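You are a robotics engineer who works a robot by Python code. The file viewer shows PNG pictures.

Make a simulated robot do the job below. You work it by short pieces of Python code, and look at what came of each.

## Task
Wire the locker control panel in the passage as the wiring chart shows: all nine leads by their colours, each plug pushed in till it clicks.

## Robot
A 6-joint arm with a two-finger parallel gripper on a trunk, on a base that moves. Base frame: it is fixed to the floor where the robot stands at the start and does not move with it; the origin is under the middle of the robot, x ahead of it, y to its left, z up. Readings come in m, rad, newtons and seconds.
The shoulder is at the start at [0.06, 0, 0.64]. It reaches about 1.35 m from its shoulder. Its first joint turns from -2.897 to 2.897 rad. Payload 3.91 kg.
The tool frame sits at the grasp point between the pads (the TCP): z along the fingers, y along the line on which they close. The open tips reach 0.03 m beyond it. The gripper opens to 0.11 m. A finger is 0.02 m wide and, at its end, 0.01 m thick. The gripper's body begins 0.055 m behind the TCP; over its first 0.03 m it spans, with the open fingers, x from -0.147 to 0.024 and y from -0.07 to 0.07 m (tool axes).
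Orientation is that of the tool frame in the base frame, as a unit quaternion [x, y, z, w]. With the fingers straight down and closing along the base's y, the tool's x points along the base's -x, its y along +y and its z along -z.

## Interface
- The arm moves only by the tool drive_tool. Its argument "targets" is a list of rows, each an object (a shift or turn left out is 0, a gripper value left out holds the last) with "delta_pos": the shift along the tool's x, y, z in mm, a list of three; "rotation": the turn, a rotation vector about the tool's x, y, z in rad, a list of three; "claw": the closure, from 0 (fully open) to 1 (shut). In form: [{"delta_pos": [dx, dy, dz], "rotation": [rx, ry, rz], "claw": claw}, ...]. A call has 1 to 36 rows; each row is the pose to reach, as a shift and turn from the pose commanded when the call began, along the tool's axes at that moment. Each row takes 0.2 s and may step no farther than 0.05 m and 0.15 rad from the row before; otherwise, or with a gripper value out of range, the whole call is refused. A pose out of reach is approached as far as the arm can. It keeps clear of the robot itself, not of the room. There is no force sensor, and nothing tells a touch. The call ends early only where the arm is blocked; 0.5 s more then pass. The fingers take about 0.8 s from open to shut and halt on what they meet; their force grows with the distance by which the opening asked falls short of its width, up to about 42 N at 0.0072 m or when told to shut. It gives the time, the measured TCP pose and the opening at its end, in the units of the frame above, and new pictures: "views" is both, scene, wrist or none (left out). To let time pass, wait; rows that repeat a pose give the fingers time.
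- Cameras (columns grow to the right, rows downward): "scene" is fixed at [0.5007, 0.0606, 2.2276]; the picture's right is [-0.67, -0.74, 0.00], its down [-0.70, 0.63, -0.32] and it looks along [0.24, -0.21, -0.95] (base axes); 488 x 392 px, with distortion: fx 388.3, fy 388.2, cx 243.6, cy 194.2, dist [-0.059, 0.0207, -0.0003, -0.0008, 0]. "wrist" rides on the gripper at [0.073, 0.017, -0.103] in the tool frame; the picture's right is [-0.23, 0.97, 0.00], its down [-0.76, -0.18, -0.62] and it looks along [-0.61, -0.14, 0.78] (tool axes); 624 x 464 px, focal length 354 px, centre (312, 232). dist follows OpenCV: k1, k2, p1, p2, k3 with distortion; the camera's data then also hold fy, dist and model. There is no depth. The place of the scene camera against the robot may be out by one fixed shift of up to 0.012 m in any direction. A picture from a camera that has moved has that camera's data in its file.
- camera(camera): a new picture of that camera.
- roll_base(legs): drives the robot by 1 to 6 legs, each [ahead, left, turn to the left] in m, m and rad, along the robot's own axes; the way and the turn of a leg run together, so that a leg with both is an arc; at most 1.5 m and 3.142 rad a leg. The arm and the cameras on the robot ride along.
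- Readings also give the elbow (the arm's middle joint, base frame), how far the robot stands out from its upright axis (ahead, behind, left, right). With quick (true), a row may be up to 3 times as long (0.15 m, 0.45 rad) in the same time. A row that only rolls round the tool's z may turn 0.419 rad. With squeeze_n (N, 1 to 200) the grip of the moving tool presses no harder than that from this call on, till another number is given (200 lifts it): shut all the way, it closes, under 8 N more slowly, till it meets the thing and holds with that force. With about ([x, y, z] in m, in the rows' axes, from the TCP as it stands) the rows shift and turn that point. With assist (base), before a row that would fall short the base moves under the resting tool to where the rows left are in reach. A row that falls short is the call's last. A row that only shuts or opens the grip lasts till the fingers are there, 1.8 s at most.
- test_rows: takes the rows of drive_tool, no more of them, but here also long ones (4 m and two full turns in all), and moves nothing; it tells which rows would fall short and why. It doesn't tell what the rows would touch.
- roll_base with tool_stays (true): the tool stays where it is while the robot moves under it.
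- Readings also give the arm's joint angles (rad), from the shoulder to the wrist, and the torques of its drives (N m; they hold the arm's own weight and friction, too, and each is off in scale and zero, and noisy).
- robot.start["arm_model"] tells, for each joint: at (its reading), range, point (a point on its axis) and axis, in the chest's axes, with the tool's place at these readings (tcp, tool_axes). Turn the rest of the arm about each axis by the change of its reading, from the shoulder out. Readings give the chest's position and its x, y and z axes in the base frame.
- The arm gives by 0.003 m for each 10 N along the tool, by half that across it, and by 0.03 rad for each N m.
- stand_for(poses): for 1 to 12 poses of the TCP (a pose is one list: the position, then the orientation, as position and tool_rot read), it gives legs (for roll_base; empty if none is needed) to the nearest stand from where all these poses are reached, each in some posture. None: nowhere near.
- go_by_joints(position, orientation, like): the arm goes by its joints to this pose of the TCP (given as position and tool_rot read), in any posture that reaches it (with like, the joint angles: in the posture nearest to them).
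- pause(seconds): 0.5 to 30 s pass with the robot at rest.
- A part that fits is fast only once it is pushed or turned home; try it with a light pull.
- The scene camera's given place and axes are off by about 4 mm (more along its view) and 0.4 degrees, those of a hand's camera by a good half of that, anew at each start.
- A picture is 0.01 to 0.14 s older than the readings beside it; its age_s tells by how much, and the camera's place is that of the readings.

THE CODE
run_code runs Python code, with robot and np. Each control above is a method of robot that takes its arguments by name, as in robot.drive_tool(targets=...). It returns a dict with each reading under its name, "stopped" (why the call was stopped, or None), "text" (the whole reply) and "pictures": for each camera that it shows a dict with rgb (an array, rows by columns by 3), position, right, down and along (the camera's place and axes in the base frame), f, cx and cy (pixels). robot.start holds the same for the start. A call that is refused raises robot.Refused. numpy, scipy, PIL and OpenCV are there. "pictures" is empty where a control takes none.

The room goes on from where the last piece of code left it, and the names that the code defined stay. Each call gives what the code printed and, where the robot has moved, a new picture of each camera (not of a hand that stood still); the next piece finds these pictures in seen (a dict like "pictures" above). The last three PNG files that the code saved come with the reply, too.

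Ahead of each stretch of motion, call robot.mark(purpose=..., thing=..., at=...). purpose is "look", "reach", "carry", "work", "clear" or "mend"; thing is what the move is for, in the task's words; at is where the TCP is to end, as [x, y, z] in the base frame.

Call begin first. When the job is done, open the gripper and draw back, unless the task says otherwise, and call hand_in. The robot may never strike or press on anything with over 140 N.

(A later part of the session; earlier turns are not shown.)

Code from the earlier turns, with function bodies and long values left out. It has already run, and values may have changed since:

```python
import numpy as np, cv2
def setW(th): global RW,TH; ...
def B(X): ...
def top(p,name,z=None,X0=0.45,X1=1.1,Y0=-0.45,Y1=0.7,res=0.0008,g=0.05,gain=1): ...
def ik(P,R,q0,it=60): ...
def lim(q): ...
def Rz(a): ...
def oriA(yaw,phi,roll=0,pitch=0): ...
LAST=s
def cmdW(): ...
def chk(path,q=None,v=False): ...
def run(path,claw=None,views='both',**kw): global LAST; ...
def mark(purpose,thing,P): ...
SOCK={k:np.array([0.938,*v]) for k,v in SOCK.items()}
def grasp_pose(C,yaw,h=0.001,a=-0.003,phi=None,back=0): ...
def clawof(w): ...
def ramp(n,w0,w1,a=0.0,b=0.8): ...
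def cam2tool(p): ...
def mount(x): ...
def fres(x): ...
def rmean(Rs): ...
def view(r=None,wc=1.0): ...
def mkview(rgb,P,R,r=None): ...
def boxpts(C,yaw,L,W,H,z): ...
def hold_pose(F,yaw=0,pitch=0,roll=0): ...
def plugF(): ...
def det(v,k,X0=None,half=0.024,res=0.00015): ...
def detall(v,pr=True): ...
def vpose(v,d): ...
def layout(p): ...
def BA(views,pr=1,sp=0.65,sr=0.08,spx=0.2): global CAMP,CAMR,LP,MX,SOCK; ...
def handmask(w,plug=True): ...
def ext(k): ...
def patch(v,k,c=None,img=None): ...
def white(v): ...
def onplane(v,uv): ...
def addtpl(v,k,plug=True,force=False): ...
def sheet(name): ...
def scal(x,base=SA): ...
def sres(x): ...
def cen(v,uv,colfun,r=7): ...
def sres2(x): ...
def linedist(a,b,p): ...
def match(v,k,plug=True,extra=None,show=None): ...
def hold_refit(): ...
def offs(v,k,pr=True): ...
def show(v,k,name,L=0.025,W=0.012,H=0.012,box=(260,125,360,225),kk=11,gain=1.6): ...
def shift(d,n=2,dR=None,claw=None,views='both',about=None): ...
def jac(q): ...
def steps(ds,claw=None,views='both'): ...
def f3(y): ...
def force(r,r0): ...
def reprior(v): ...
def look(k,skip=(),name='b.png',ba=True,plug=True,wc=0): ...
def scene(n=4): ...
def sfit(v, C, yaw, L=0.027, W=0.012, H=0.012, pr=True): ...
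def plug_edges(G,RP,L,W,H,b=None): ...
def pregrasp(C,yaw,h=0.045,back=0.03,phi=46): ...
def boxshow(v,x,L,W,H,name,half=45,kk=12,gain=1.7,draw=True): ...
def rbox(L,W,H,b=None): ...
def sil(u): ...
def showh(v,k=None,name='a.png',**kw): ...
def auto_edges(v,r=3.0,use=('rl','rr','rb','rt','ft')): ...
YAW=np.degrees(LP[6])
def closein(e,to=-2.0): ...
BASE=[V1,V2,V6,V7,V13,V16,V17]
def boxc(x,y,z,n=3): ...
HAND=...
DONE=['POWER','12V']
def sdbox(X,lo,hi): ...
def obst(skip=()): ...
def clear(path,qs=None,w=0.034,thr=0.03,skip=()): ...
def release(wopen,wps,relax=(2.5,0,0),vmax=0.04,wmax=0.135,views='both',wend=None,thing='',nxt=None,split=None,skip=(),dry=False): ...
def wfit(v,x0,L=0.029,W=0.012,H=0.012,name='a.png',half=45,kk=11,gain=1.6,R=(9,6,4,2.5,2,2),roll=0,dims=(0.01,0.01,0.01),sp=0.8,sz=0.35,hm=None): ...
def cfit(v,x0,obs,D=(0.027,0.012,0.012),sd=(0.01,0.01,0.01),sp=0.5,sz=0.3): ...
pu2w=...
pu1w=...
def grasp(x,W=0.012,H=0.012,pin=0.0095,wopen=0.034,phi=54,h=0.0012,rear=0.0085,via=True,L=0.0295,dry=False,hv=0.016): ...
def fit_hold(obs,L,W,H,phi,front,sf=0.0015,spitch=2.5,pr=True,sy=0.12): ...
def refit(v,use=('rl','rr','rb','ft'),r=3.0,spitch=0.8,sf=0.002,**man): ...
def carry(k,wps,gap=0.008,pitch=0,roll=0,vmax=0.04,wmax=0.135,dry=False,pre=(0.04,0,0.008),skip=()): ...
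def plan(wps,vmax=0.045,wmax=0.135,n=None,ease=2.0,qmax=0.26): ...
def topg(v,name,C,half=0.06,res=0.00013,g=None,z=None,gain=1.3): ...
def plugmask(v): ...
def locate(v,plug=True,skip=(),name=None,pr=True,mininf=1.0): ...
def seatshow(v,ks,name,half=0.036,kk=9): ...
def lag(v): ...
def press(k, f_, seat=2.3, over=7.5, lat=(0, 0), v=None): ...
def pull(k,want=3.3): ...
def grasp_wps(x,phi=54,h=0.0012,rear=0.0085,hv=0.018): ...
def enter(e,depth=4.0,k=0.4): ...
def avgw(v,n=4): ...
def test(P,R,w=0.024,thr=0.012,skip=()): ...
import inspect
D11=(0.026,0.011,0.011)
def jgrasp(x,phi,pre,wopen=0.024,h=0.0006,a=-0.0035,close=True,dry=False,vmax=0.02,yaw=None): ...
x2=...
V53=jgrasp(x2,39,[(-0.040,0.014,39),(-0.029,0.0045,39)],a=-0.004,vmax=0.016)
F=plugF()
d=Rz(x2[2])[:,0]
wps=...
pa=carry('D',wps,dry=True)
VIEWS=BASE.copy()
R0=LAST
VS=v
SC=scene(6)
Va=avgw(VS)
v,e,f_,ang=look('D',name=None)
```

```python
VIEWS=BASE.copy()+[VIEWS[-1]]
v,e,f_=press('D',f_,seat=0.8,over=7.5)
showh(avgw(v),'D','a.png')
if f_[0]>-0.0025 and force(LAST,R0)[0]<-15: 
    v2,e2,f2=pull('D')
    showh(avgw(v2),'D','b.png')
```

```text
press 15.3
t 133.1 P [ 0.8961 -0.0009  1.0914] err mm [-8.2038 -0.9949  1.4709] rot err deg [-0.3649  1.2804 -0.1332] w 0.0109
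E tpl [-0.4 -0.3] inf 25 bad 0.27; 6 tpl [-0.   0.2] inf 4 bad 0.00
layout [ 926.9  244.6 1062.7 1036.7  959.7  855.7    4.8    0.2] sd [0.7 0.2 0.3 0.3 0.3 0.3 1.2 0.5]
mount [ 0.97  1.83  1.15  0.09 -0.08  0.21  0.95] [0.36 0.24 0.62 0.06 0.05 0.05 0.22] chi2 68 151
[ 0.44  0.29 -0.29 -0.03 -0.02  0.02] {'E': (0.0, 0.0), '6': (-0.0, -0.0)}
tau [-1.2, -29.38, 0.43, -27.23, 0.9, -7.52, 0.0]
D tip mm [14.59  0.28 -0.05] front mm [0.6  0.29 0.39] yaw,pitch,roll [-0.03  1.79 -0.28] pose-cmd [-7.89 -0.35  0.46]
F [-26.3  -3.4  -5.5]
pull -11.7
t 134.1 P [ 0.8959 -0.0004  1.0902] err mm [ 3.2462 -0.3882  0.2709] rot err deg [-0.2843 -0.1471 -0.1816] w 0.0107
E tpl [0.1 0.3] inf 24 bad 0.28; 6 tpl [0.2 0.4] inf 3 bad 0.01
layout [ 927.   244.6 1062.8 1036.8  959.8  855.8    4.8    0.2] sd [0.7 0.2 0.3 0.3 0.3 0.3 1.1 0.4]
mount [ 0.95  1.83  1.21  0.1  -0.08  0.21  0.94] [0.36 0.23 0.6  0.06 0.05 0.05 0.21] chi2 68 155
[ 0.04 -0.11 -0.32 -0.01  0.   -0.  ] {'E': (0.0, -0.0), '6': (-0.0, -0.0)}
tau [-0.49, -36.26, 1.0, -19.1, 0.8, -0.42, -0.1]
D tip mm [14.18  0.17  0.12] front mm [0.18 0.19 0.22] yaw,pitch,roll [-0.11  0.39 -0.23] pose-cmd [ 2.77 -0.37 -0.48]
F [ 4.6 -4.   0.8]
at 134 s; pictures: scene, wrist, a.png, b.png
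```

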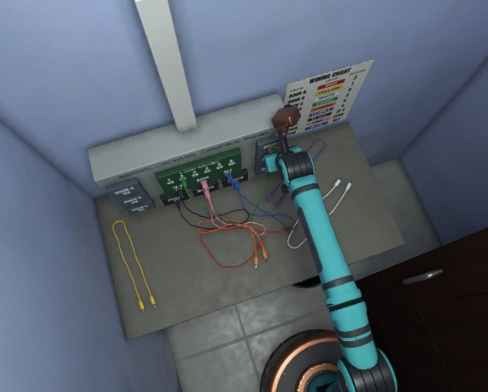

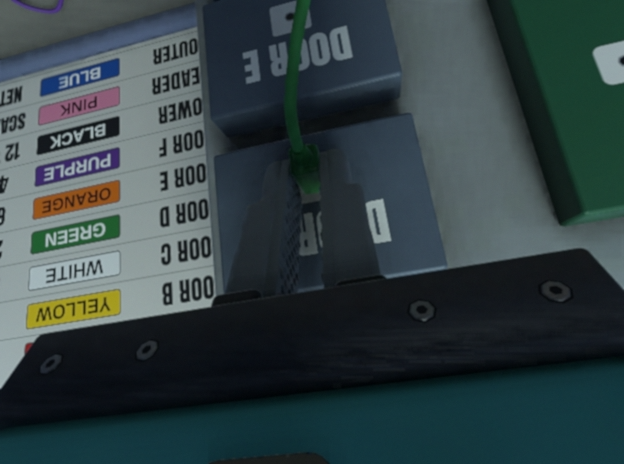

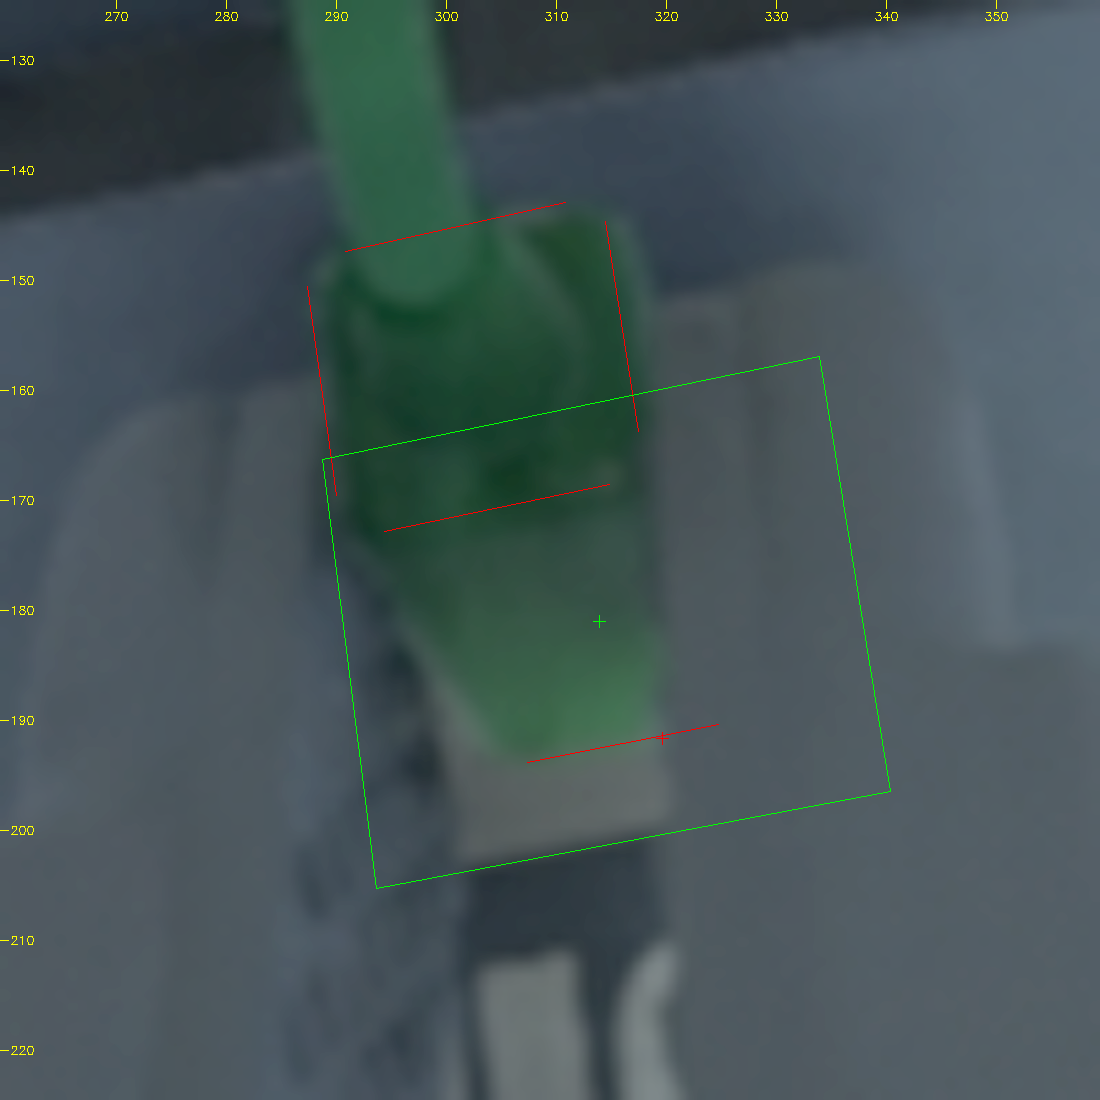

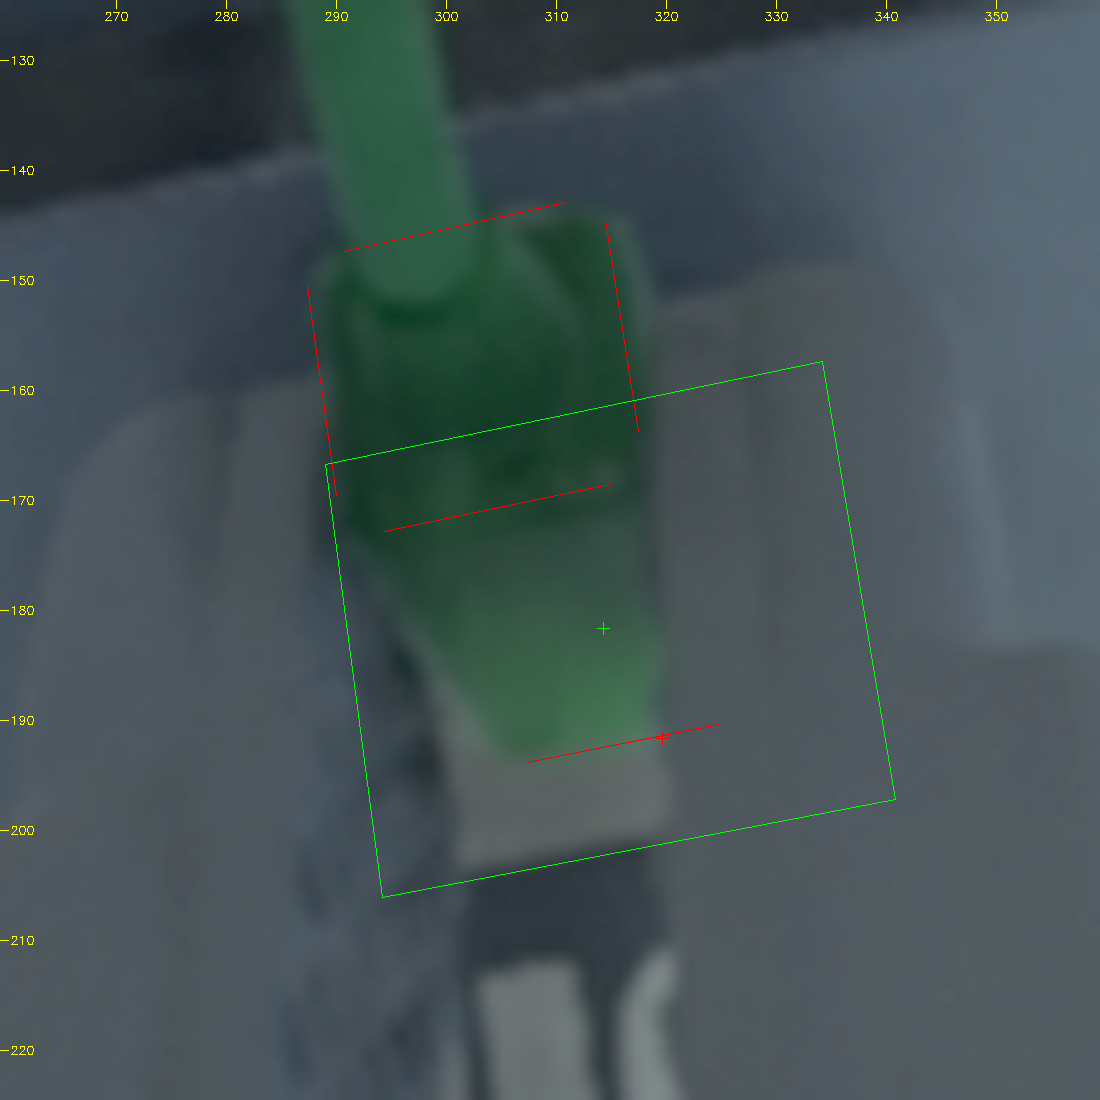

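```python
DONE.append('D')
SC=scene(24);SCd=SC
top(SC,'a.png',X0=0.58,X1=0.92,Y0=-0.08,Y1=0.38,res=0.0003,gain=1.3)
top(SC,'b.png',gain=1.3)
```

```text
at 134 s; pictures: a.png, b.png
```

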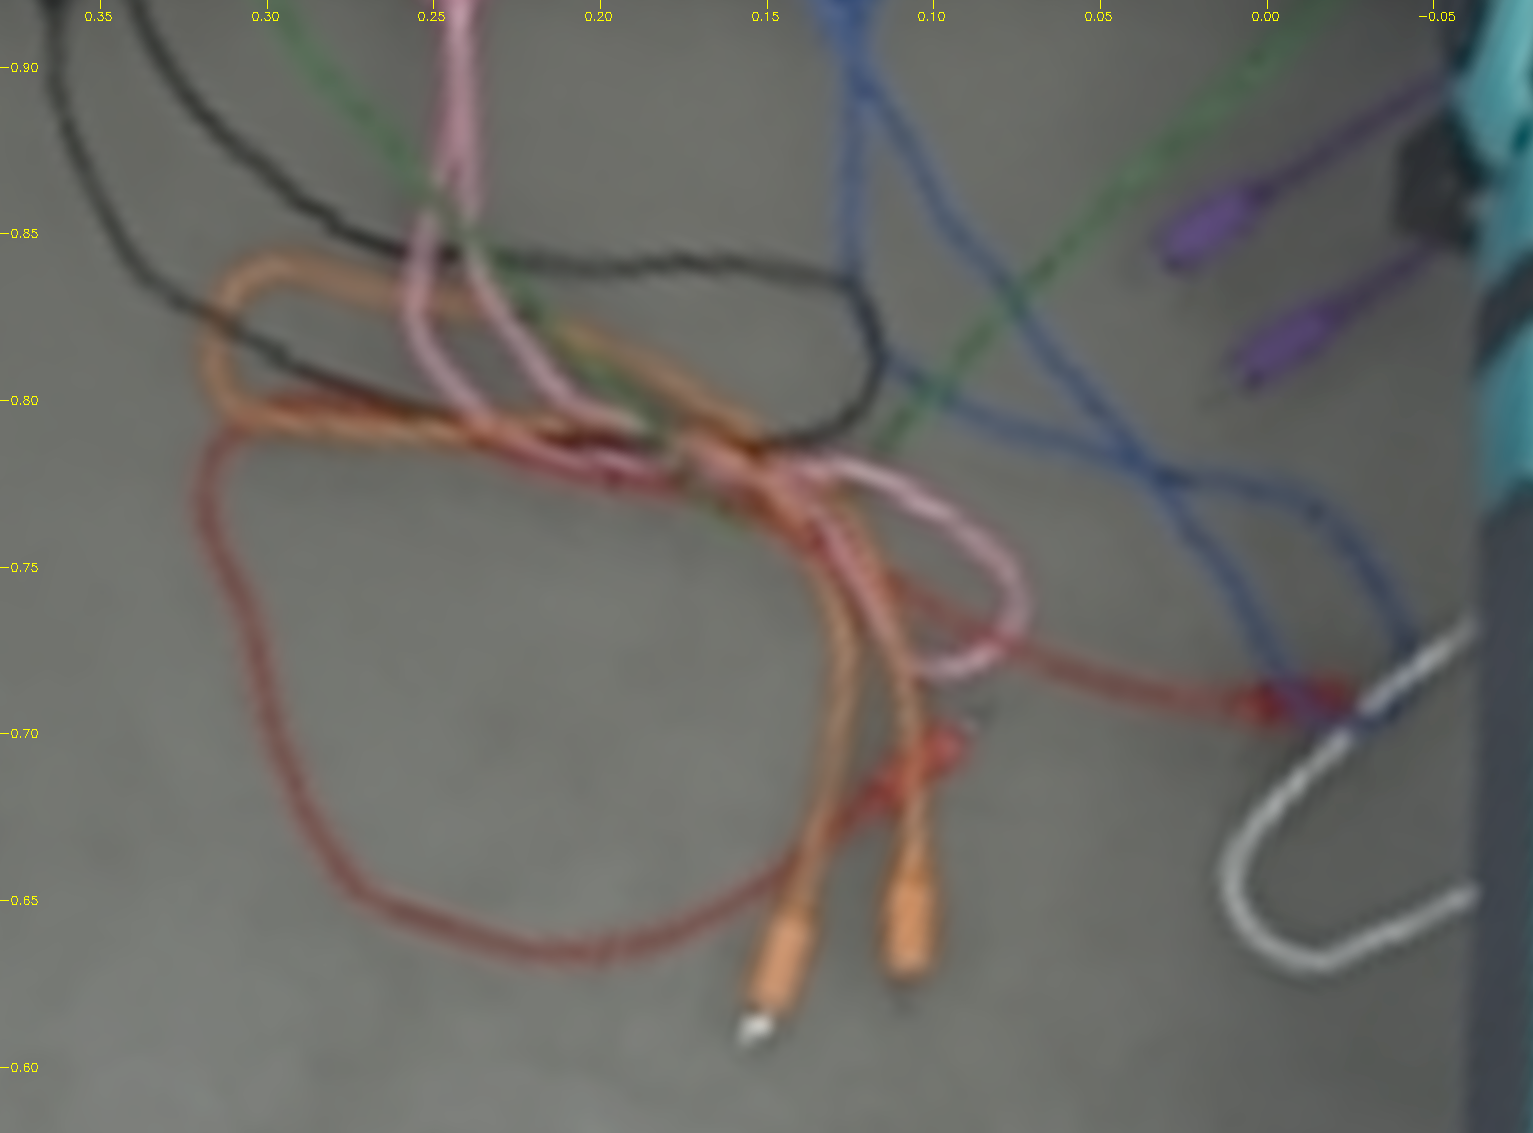

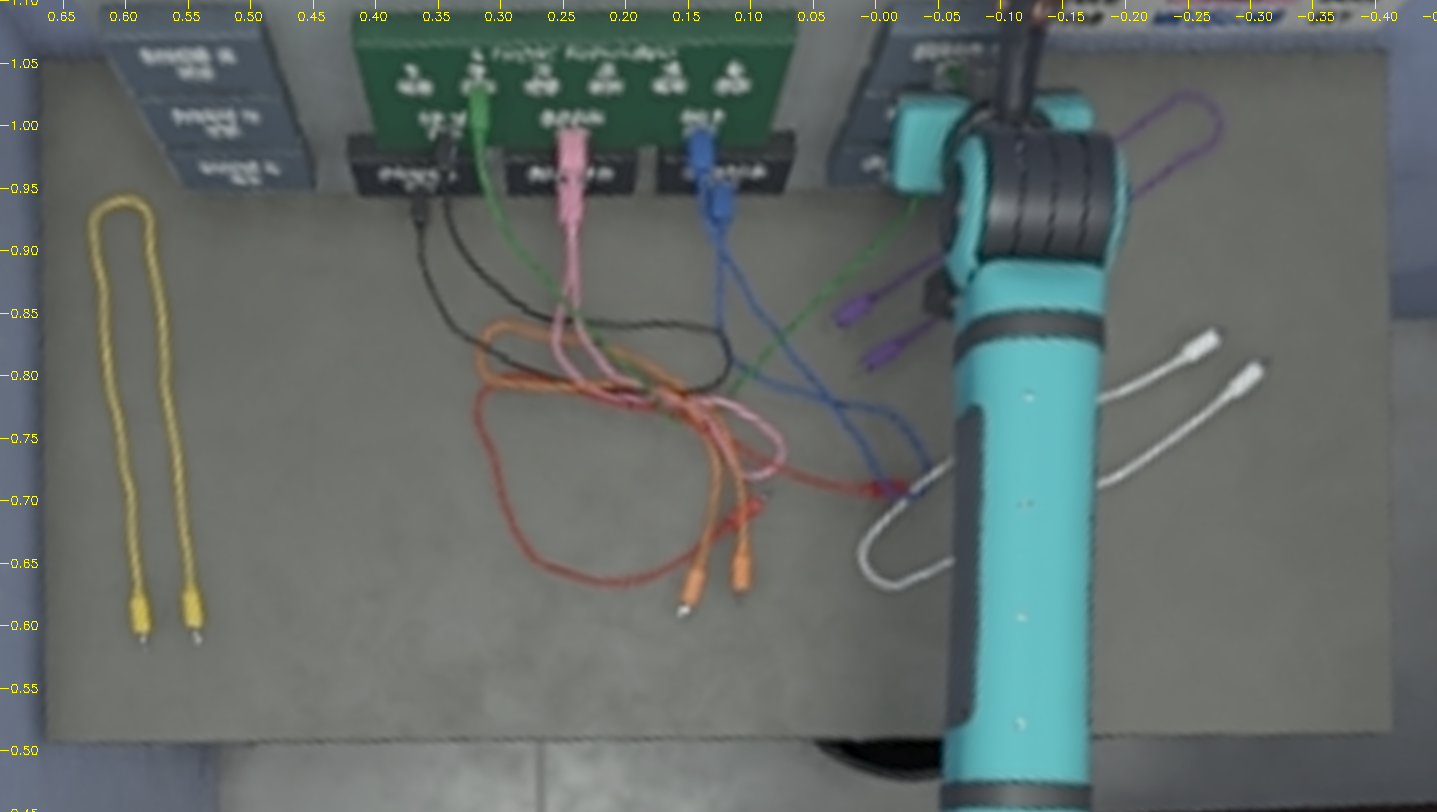

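```python
import io,contextlib
def quiet(f,*a,**k):
    with contextlib.redirect_stdout(io.StringIO()): return f(*a,**k)
for k,a in HAND.items(): print(k,len(a),a.min(0),a.max(0))
pu1s=sfit(SC,(0.852,0.016),121,W=0.011,H=0.011);pu2s=sfit(SC,(0.815,-0.007),121,W=0.011,H=0.011)
print(pu1w,pu2w)
def iksol(P,R,q0=None):
    out=[]
    for s in range(30):
        q=np.array(LAST['joint angles']).copy()
        if s: q[[4,5,6]]=np.random.uniform([-3,-2,-3],[3,2,3])
        q,e=ik(B(P),RW@R,q,60)
        if e<1e-4 and lim(q)>0 and not any(np.abs(q-o).max()<0.05 for o in out): out.append(q)
    return out
for nm,x in(('pu1',pu1w),('pu2',pu2w)):
    for yaw in(85,95,105,113,121):
        for phi in(35,45,54):
            P,R=grasp_pose(x[:2],yaw,h=0.001,a=-0.004,phi=phi)
            c=[q[:3] for q in quiet(clear,[(P,R)],None,w=0.024,thr=0.015) if q[1:3]!=('fingers','table')]
            print(nm,yaw,phi,c)
```

```text
gopro 219 [-0.1495 -0.0734 -0.141 ] [-0.098   0.0071 -0.0529]
bracket 63 [-0.1   -0.03  -0.145] [-0.02   0.015 -0.115]
body 63 [-0.033 -0.07  -0.105] [ 0.024  0.07  -0.055]
cam 8 [ 0.064  0.003 -0.132] [ 0.095  0.035 -0.096]
neck 24 [-0.038 -0.038 -0.17 ] [ 0.038  0.038 -0.11 ]
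wrist 60 [-0.0589 -0.055  -0.2629] [ 0.0589  0.0598 -0.1475]
scene fit [  0.8517   0.0188 125.6871]
scene fit [  0.8168  -0.0054 122.8604]
[  0.85     0.0154 120.9604   0.7825   0.0262   0.0099   0.0104] [  0.8151  -0.007  121.3653   0.7825   0.0259   0.0101   0.0105]
pu1 85 35 [(1.6, 'gopro', 'doorsR'), (9.8, 'body', 'doorsR')]
pu1 85 45 [(4.1, 'gopro', 'doorsR'), (11.2, 'body', 'doorsR')]
pu1 85 54 [(6.3, 'gopro', 'doorsR'), (12.4, 'body', 'doorsR')]
pu1 95 35 [(2.2, 'body', 'doorsR'), (7.6, 'gopro', 'doorsR')]
pu1 95 45 [(2.1, 'body', 'doorsR'), (4.9, 'gopro', 'doorsR')]
pu1 95 54 [(2.4, 'body', 'doorsR'), (2.5, 'gopro', 'doorsR')]
pu1 105 35 [(-7.7, 'body', 'doorsR'), (13.4, 'body', 'box')]
pu1 105 45 [(-8.1, 'body', 'doorsR'), (6.5, 'gopro', 'doorsR'), (10.0, 'body', 'box')]
pu1 105 54 [(-7.1, 'body', 'doorsR'), (-0.6, 'gopro', 'doorsR'), (10.3, 'body', 'box')]
pu1 113 35 [(-17.1, 'body', 'doorsR'), (4.3, 'body', 'box'), (6.8, 'wrist', 'doorsR'), (13.3, 'neck', 'doorsR')]
pu1 113 45 [(-14.4, 'body', 'doorsR'), (-2.1, 'body', 'box'), (9.3, 'gopro', 'doorsR'), (9.8, 'neck', 'doorsR')]
pu1 113 54 [(-14.9, 'body', 'doorsR'), (-1.4, 'gopro', 'doorsR'), (-0.3, 'body', 'box')]
pu1 121 35 [(-21.8, 'body', 'doorsR'), (-5.6, 'wrist', 'doorsR'), (-2.8, 'body', 'box'), (0.9, 'neck', 'doorsR'), (6.1, 'wrist', 'box'), (11.2, 'bracket', 'doorsR'), (14.2, 'neck', 'box')]
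pu1 121 45 [(-25.0, 'body', 'doorsR'), (-11.3, 'body', 'box'), (-2.8, 'neck', 'doorsR'), (2.5, 'wrist', 'box'), (3.2, 'bracket', 'doorsR'), (13.5, 'gopro', 'doorsR'), (14.2, 'neck', 'box')]
pu1 121 54 [(-26.1, 'body', 'doorsR'), (-15.4, 'body', 'box'), (-0.9, 'gopro', 'doorsR'), (3.5, 'neck', 'doorsR'), (4.8, 'bracket', 'doorsR'), (14.5, 'neck', 'box')]
pu2 85 35 []
pu2 85 45 []
pu2 85 54 []
pu2 95 35 []
pu2 95 45 []
pu2 95 54 []
pu2 105 35 []
pu2 105 45 []
pu2 105 54 []
pu2 113 35 []
pu2 113 45 []
pu2 113 54 []
pu2 121 35 [(5.1, 'body', 'doorsR')]
pu2 121 45 [(5.7, 'body', 'doorsR')]
pu2 121 54 [(7.6, 'body', 'doorsR')]
at 134 s; pictures: none, as the robot has not moved
```

```python
def dens(pts,n=12):
    pts=np.array(pts,float);return np.concatenate([a+np.linspace(0,1,n)[:,None]*(b-a) for a,b in zip(pts[:-1],pts[1:])])
STR={'greenD':dens([(0.885,0,1.062),(0.858,0.008,1.05),(0.839,0.022,1.02),(0.824,0.05,0.96),(0.80,0.089,0.89),(0.77,0.121,0.84)]),
     'green2':dens([(0.885,0.308,1.036),(0.855,0.30,1.02),(0.83,0.27,0.96),(0.80,0.22,0.89),(0.76,0.17,0.84)]),
     'blueNET':dens([(0.885,0.14,0.96),(0.85,0.13,0.94),(0.82,0.10,0.89),(0.77,0.04,0.83),(0.705,-0.01,0.79)])}
from scipy.spatial import ConvexHull
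HULL={k:ConvexHull(a).equations for k,a in HAND.items()}
def strands(path,thr=0.02,w=0.024):
    res={}
    H=dict(HULL);H['fingers']=ConvexHull(np.array([[x,y*(w/2+0.012),z] for x in(-.01,.01) for y in(-1,1) for z in(0.03,-0.055)])).equations
    for i,(P,R) in enumerate(path):
        for n,S in STR.items():
            X=(S-P)@R
            for k,E in H.items():
                d=(X@E[:,:3].T+E[:,3]).max(1).min()
                if d<res.get((k,n),(9,))[0]: res[(k,n)]=(d,i)
    out=sorted([(round(d*1e3),k[0],k[1],i) for k,(d,i) in res.items() if d<thr]);print('strands',out);return out
P,R=cmdW()
Pp,Rp=grasp_pose(pu2w[:2],112,h=0.042,a=-0.032,phi=47)
wps=[(P+[-0.035,0,0.015],R),(P+[-0.085,-0.045,0.012],oriA(18,38)),(np.array([0.80,-0.10,0.99]),oriA(70,42)),(Pp+[0,-0.015,0.04],oriA(104,46)),(Pp,Rp)]
pa=release(0.024,wps,relax=(2.8,0,0),skip=['D'],dry=True);strands(pa)
qs=chk(pa,v=True)
pp=[grasp_pose(pu2w[:2],114,h=0.001,a=-0.004,phi=52)];clear(pp,chk(pp,qs[-1]),w=0.026);strands(pp)
```

```text
rows 20 min margin 0.258 max dq 0.24 end [ 0.6628  0.5108  0.      1.4061  0.6409  1.7491 -2.2641]
clear [(6.2, 'fingers', 'doorsR', 0), (18.6, 'body', 'doorsR', 19), (27.5, 'gopro', 'doorsR', 16)]
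strands [(11, 'fingers', 'greenD', 2), (14, 'gopro', 'greenD', 17)]
[[ 0.445   0.197   0.      1.379   0.026   0.901  -0.049 ]
 [ 0.4466  0.2078  0.      1.3707  0.0323  0.9064 -0.053 ]
 [ 0.4466  0.2078  0.      1.3707  0.0323  0.9064 -0.053 ]
 [ 0.447   0.1939  0.      1.3816  0.0325  0.9095 -0.0534]
 [ 0.4484  0.1516  0.      1.4162  0.0334  0.9172 -0.0547]
 [ 0.4901  0.097   0.      1.4831  0.1345  0.9146 -0.2216]
 [ 0.5495  0.0789  0.      1.5073  0.2764  0.9463 -0.4614]
 [ 0.5983  0.0849  0.      1.5057  0.3961  1.0003 -0.6743]
 [ 0.6397  0.1012  0.      1.5035  0.4969  1.06   -0.8691]
 [ 0.6761  0.1224  0.      1.5054  0.5798  1.1235 -1.0513]
 [ 0.7067  0.1482  0.      1.5084  0.6446  1.1905 -1.2207]
 [ 0.7309  0.1779  0.      1.5103  0.6918  1.2602 -1.3775]
 [ 0.7482  0.2108  0.      1.5097  0.7227  1.3313 -1.5221]
 [ 0.7581  0.2457  0.      1.5058  0.7393  1.4031 -1.6547]
 [ 0.7586  0.2844  0.      1.4938  0.7436  1.475  -1.773 ]
 [ 0.7473  0.3325  0.      1.4655  0.738   1.5456 -1.8756]
 [ 0.7292  0.3842  0.      1.4318  0.7247  1.6132 -1.9712]
 [ 0.7079  0.4339  0.      1.404   0.7036  1.6751 -2.0672]
 [ 0.6861  0.4755  0.      1.3961  0.6738  1.7246 -2.1702]
 [ 0.6687  0.502   0.      1.4035  0.6493  1.744  -2.2416]
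 [ 0.6628  0.5108  0.      1.4061  0.6409  1.7491 -2.2641]]
rows 20 min margin 0.258 max dq 0.24 end [ 0.6628  0.5108  0.      1.4061  0.6409  1.7491 -2.2641]
rows 1 min margin 0.258 max dq 0.07 end [ 0.6452  0.5353  0.      1.4729  0.6886  1.7447 -2.3225]
clear [(1.0, 'fingers', 'table', 0), (15.7, 'body', 'doorsR', 0), (21.0, 'cam', 'table', 0)]
strands []
at 134 s; pictures: none, as the robot has not moved
```

```python
def release2(wopen,wps,nxt,at,relax=(2.8,0,0),skip=(),wend=None,vmax=0.04,wmax=0.135,thing=''):
    pa=quiet(release,wopen,wps,relax=relax,skip=skip,dry=True,vmax=vmax,wmax=wmax)
    qs=chk(pa);c=clear(pa,qs,w=wopen,skip=skip);strands(pa)
    assert (not c or c[0][0]>1) and min(lim(q) for q in qs)>0.01
    cl=[clawof(wopen)]*len(pa)
    if wend is not None:
        n=len(pa);cl=cl[:n//2]+ramp(n-n//2,wopen,wend)
    mark('reach',nxt,at)
    return run(pa,cl)
release2(0.024,wps,'purple lead, first plug',pp[0][0],skip=['D'],wend=0.027)
V54=avgw(view())
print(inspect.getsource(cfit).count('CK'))
boxshow(V54,pu2w,0.026,0.011,0.011,'a.png')
```

```text
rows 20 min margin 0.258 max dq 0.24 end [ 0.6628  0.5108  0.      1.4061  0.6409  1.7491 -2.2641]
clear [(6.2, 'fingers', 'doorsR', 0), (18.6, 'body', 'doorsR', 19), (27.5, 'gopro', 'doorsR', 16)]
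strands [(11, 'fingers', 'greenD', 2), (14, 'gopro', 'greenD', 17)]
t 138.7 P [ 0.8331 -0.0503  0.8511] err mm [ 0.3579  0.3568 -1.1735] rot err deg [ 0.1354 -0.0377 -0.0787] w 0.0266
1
at 139 s; pictures: scene, wrist, a.png
```

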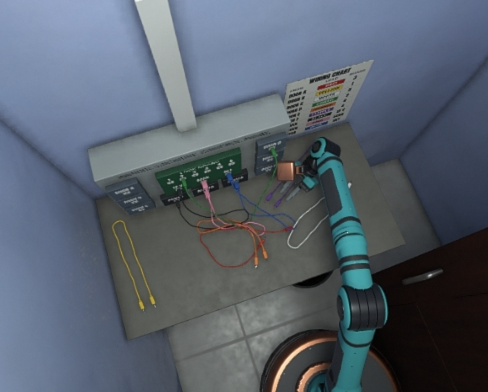

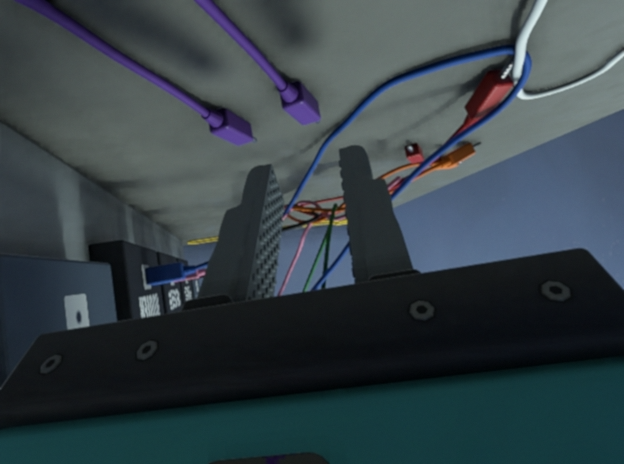

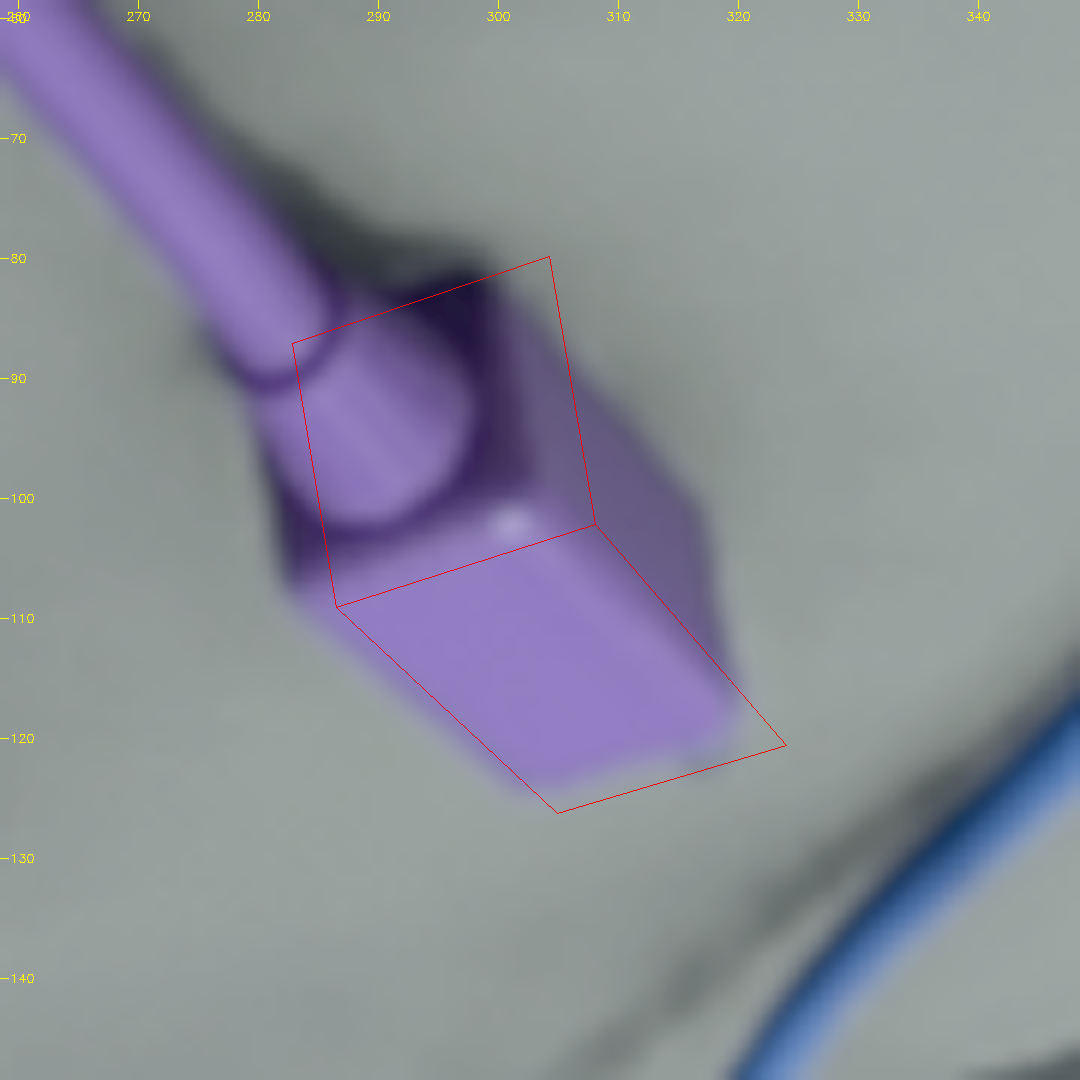

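```python
xp2=cfit(V54,pu2w,dict(rb0=(278.3,87),rb1=(299.8,79.8),rt0=(282,108.5),rt1=(303.3,101.5),ft0=(302,125.8),ft1=(320.8,119.5),fb1=(317.5,100)),D=D11)
pa=jgrasp(xp2,52,[(-0.009,0.016,50.5)],wopen=0.027,yaw=115,a=-0.004,dry=True);strands(pa)
V55=jgrasp(xp2,52,[(-0.009,0.016,50.5)],wopen=0.027,yaw=115,a=-0.004)
showh(V55,None,'a.png',gain=1.6)
```

```text
corner fit [817.1  -7.6 122.6  -0.1   0.2  26.   11.   11. ] max res 0.6 shift mm [ 2.  -0.6]
rows 5 min margin 0.243 max dq 0.02 end [ 0.643   0.5431  0.      1.4606  0.6807  1.7569 -2.3305]
clear [(0.6, 'fingers', 'table', 4), (12.4, 'body', 'doorsR', 3)]
strands [(19, 'gopro', 'greenD', 1)]
rows 5 min margin 0.243 max dq 0.02 end [ 0.643   0.5431  0.      1.4606  0.6807  1.7569 -2.3305]
clear [(0.6, 'fingers', 'table', 4), (12.4, 'body', 'doorsR', 3)]
t 140.5 P [ 0.8282 -0.0271  0.8094] err mm [ 1.9846  0.0023 -0.05  ] rot err deg [-0.0508 -0.0482 -0.1085] w 0.0108
at 141 s; pictures: scene, wrist, a.png
```

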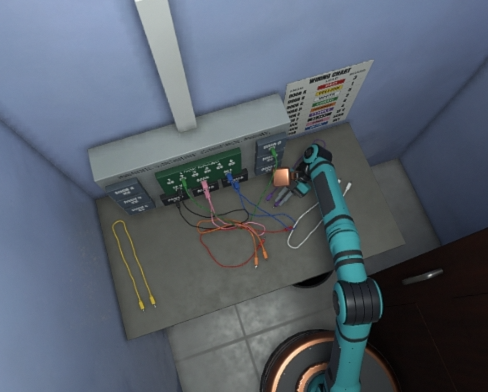

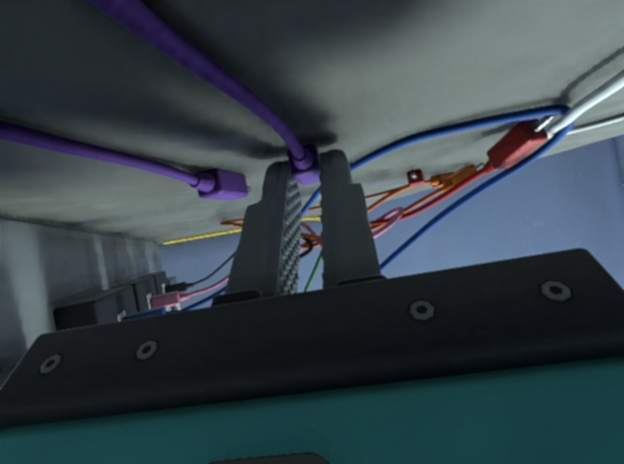

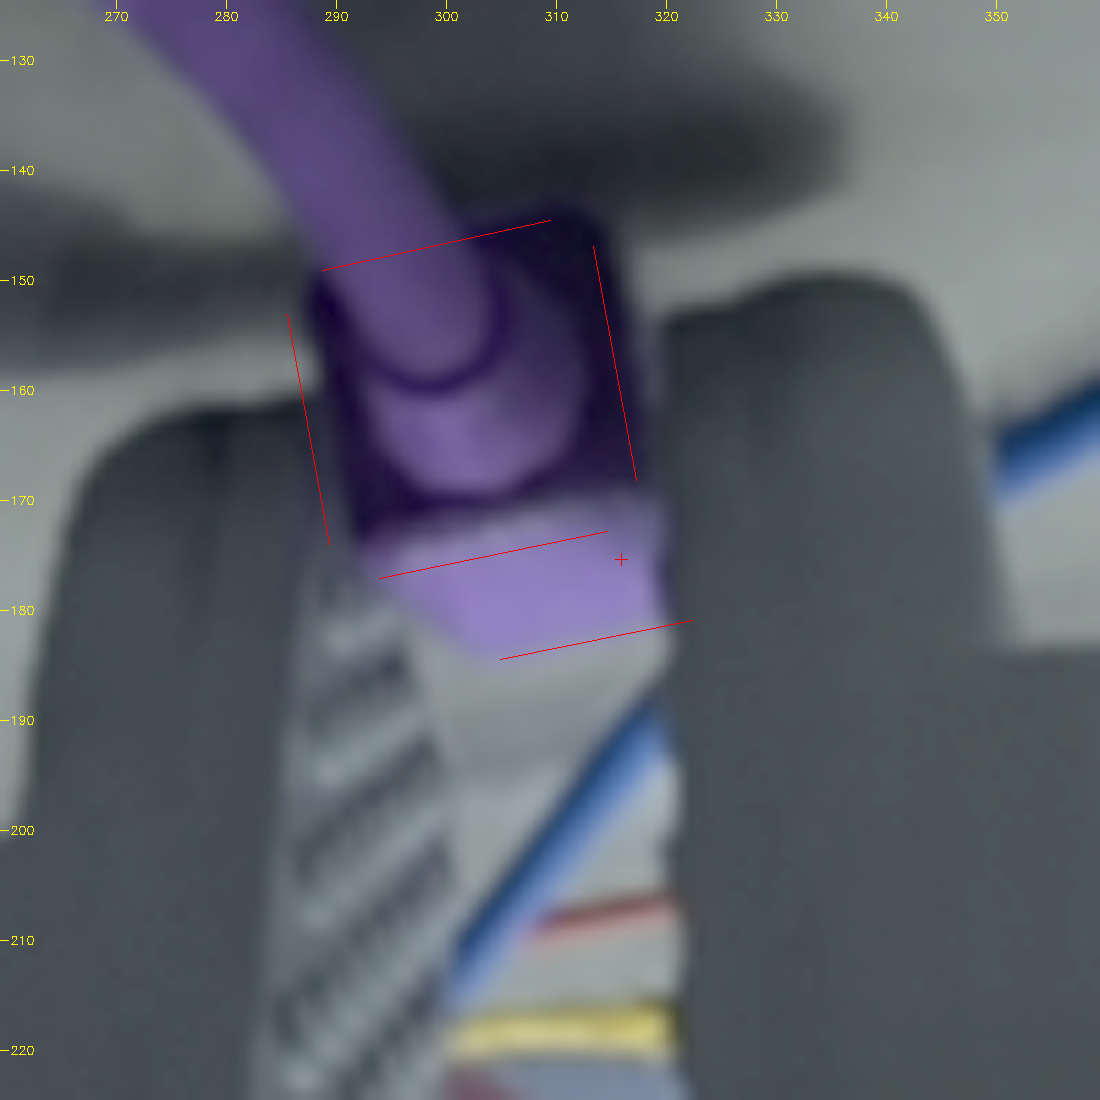

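```python
o=refit(V55,use=(),rl=[(287.6,153),(291.2,172)],ft=[(305,184.3),(316,182)],rb=[(303,144.6),(311,143)],rr=[(315,148),(317,160)],spitch=0.8)
showh(V55,None,'a.png',gain=1.6)
F=plugF();print(F)
wps=[hold_pose(F+[-0.012,-0.012,0.045],110,2),hold_pose([0.755,-0.02,0.92],78,7),hold_pose([0.755,0.05,1.02],40,9),hold_pose([0.80,0.16,1.06],12,5)]
AIM=np.array([0.2,0.3])
pa=carry('4',wps,dry=True);strands(pa,w=0.011)
qs=chk(pa,v=True)
```

```text
hold front,y,up,pitch [21.29  0.11  3.42 -1.13] [1.02 0.11 0.19 0.49] res [-0.6 -0.9  0.4  0.3 -0.7 -0.5 -0.5 -0.2]
[0.8097 0.008  0.7865]
rows 21 min margin 0.253 max dq 0.26 end [ 0.1162  0.1481  0.      1.56   -0.4008  0.6049  0.5214]
clear [(7.3, 'fingers', 'table', 0), (8.6, 'fingers', 'board', 21), (15.7, 'body', 'doorsR', 0)]
strands [(8, 'gopro', 'greenD', 2)]
[[ 0.642   0.532   0.      1.468   0.682   1.754  -2.334 ]
 [ 0.6458  0.5329  0.      1.462   0.6798  1.7545 -2.3213]
 [ 0.6548  0.502   0.      1.4668  0.6789  1.7458 -2.2905]
 [ 0.6709  0.4397  0.      1.4921  0.683   1.7079 -2.2196]
 [ 0.691   0.3675  0.      1.5452  0.7056  1.6394 -2.1281]
 [ 0.7088  0.3031  0.      1.5982  0.7321  1.5675 -2.0385]
 [ 0.7225  0.2437  0.      1.644   0.7557  1.4944 -1.945 ]
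 [ 0.7292  0.1897  0.      1.6745  0.7706  1.4216 -1.8402]
 [ 0.7203  0.1378  0.      1.6947  0.7735  1.3453 -1.7149]
 [ 0.6953  0.0865  0.      1.7122  0.763   1.2624 -1.5708]
 [ 0.6564  0.0384  0.      1.7262  0.7359  1.1733 -1.4096]
 [ 0.6057 -0.0042  0.      1.7374  0.6894  1.0778 -1.2324]
 [ 0.5459 -0.0393  0.      1.7475  0.6216  0.975  -1.0413]
 [ 0.4701 -0.0598  0.      1.7472  0.5182  0.8708 -0.8153]
 [ 0.3857 -0.0636  0.      1.7348  0.3734  0.7821 -0.5565]
 [ 0.3069 -0.0541  0.      1.7165  0.2074  0.7198 -0.2965]
 [ 0.2339 -0.0344  0.      1.6977  0.0263  0.6754 -0.0367]
 [ 0.1664 -0.0039  0.      1.6816 -0.1677  0.6381  0.2235]
 [ 0.1091  0.0438  0.      1.6541 -0.3634  0.619   0.4763]
 [ 0.1035  0.1009  0.      1.6074 -0.4159  0.6097  0.542 ]
 [ 0.1131  0.1363  0.      1.5722 -0.4047  0.6057  0.5267]
 [ 0.1162  0.1481  0.      1.56   -0.4008  0.6049  0.5214]]
rows 21 min margin 0.253 max dq 0.26 end [ 0.1162  0.1481  0.      1.56   -0.4008  0.6049  0.5214]
at 141 s; pictures: a.png
```

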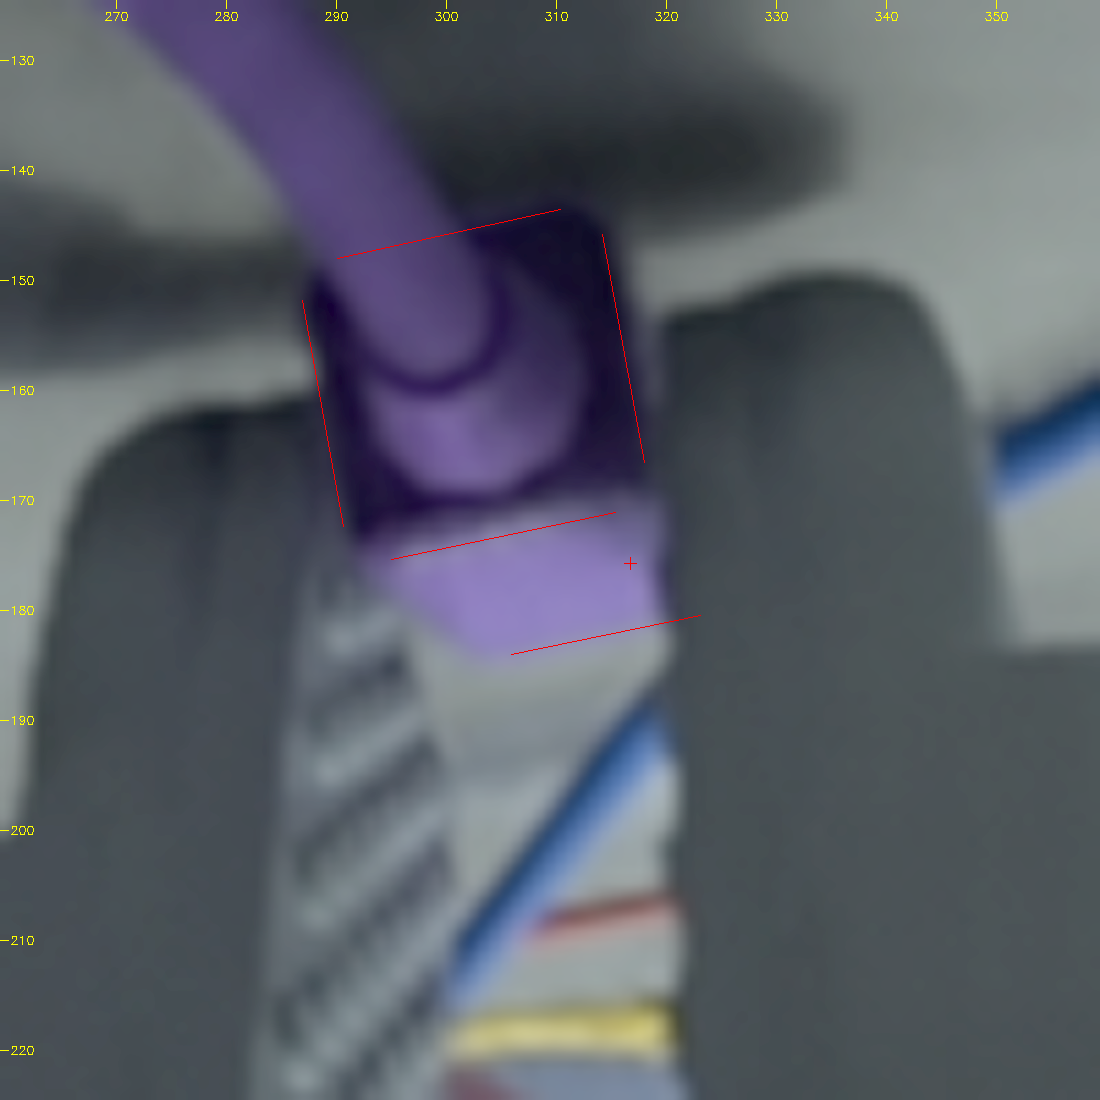

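```python
wps=[hold_pose(F+[-0.014,-0.024,0.038],110,1),hold_pose([0.752,-0.03,0.915],78,6),hold_pose([0.755,0.05,1.02],40,8),hold_pose([0.80,0.16,1.06],12,4)]
pa=carry('4',wps,dry=True);s=strands(pa,w=0.011)
assert not s or s[0][0]>9
mark('carry','purple lead, first plug to socket 4',hold_pose(SOCK['4']-[0.022,0,0],YAW)[0])
quiet(carry,'4',wps)
VIEWS=BASE.copy();v,e,f_,ang=look('4',wc=1,name=None);R0=LAST;VS=v
showh(avgw(v),'4','a.png')
SC=scene(6);top(SC,'c.png',X0=0.6,X1=1.1,Y0=-0.35,Y1=0.3,res=0.0006,gain=1.4)
```

```text
rows 21 min margin 0.251 max dq 0.26 end [ 0.1162  0.1481  0.      1.56   -0.4008  0.6049  0.5214]
clear [(6.3, 'fingers', 'table', 0), (8.6, 'fingers', 'board', 21), (17.0, 'body', 'doorsR', 0)]
strands []
D tpl [-0.7 -0.6] inf 2 bad 0.00; 1 det [-1.  -0.5]; 2 tpl [-1.  -0.5] inf 10 bad 0.04; 3 det [-0.9 -0.5]; 5 tpl [-1.  -0.6] inf 7 bad 0.02; 6 det [-1.  -0.6]; 12V tpl [-1.  -0.6] inf 17 bad 0.08; SCAN tpl [-1.  -0.5] inf 20 bad 0.23; NET tpl [-0.9 -0.5] inf 27 bad 0.00
layout [ 927.3  244.5 1062.7 1036.6  959.7  855.6    6.1    0.2] sd [0.7 0.3 0.3 0.3 0.3 0.3 1.3 0.4]
mount [ 0.86  1.64  1.39  0.05 -0.08  0.17  0.88] [0.37 0.26 0.65 0.06 0.05 0.05 0.22] chi2 65 163
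[ 0.06  0.92  0.52 -0.01 -0.   -0.01] {'D': (-0.0, 0.0), '1': (0.0, -0.0), '2': (-0.0, -0.0), '3': (-0.1, -0.0), '5': (0.1, 0.1), '6': (0.1, -0.0), '12V': (0.1, 0.0), 'SCAN': (-0.0, 0.0), 'NET': (-0.0, -0.0)}
tau [2.67, -34.46, -0.02, -20.79, -0.22, -1.38, 0.1]
4 tip mm [-7.99  2.6   0.72] front mm [-21.99   2.6    0.7 ] yaw,pitch,roll [ 0.01 -0.05 -0.02] pose-cmd [0.33 2.15 0.26]
at 146 s; pictures: scene, wrist, a.png, c.png
```

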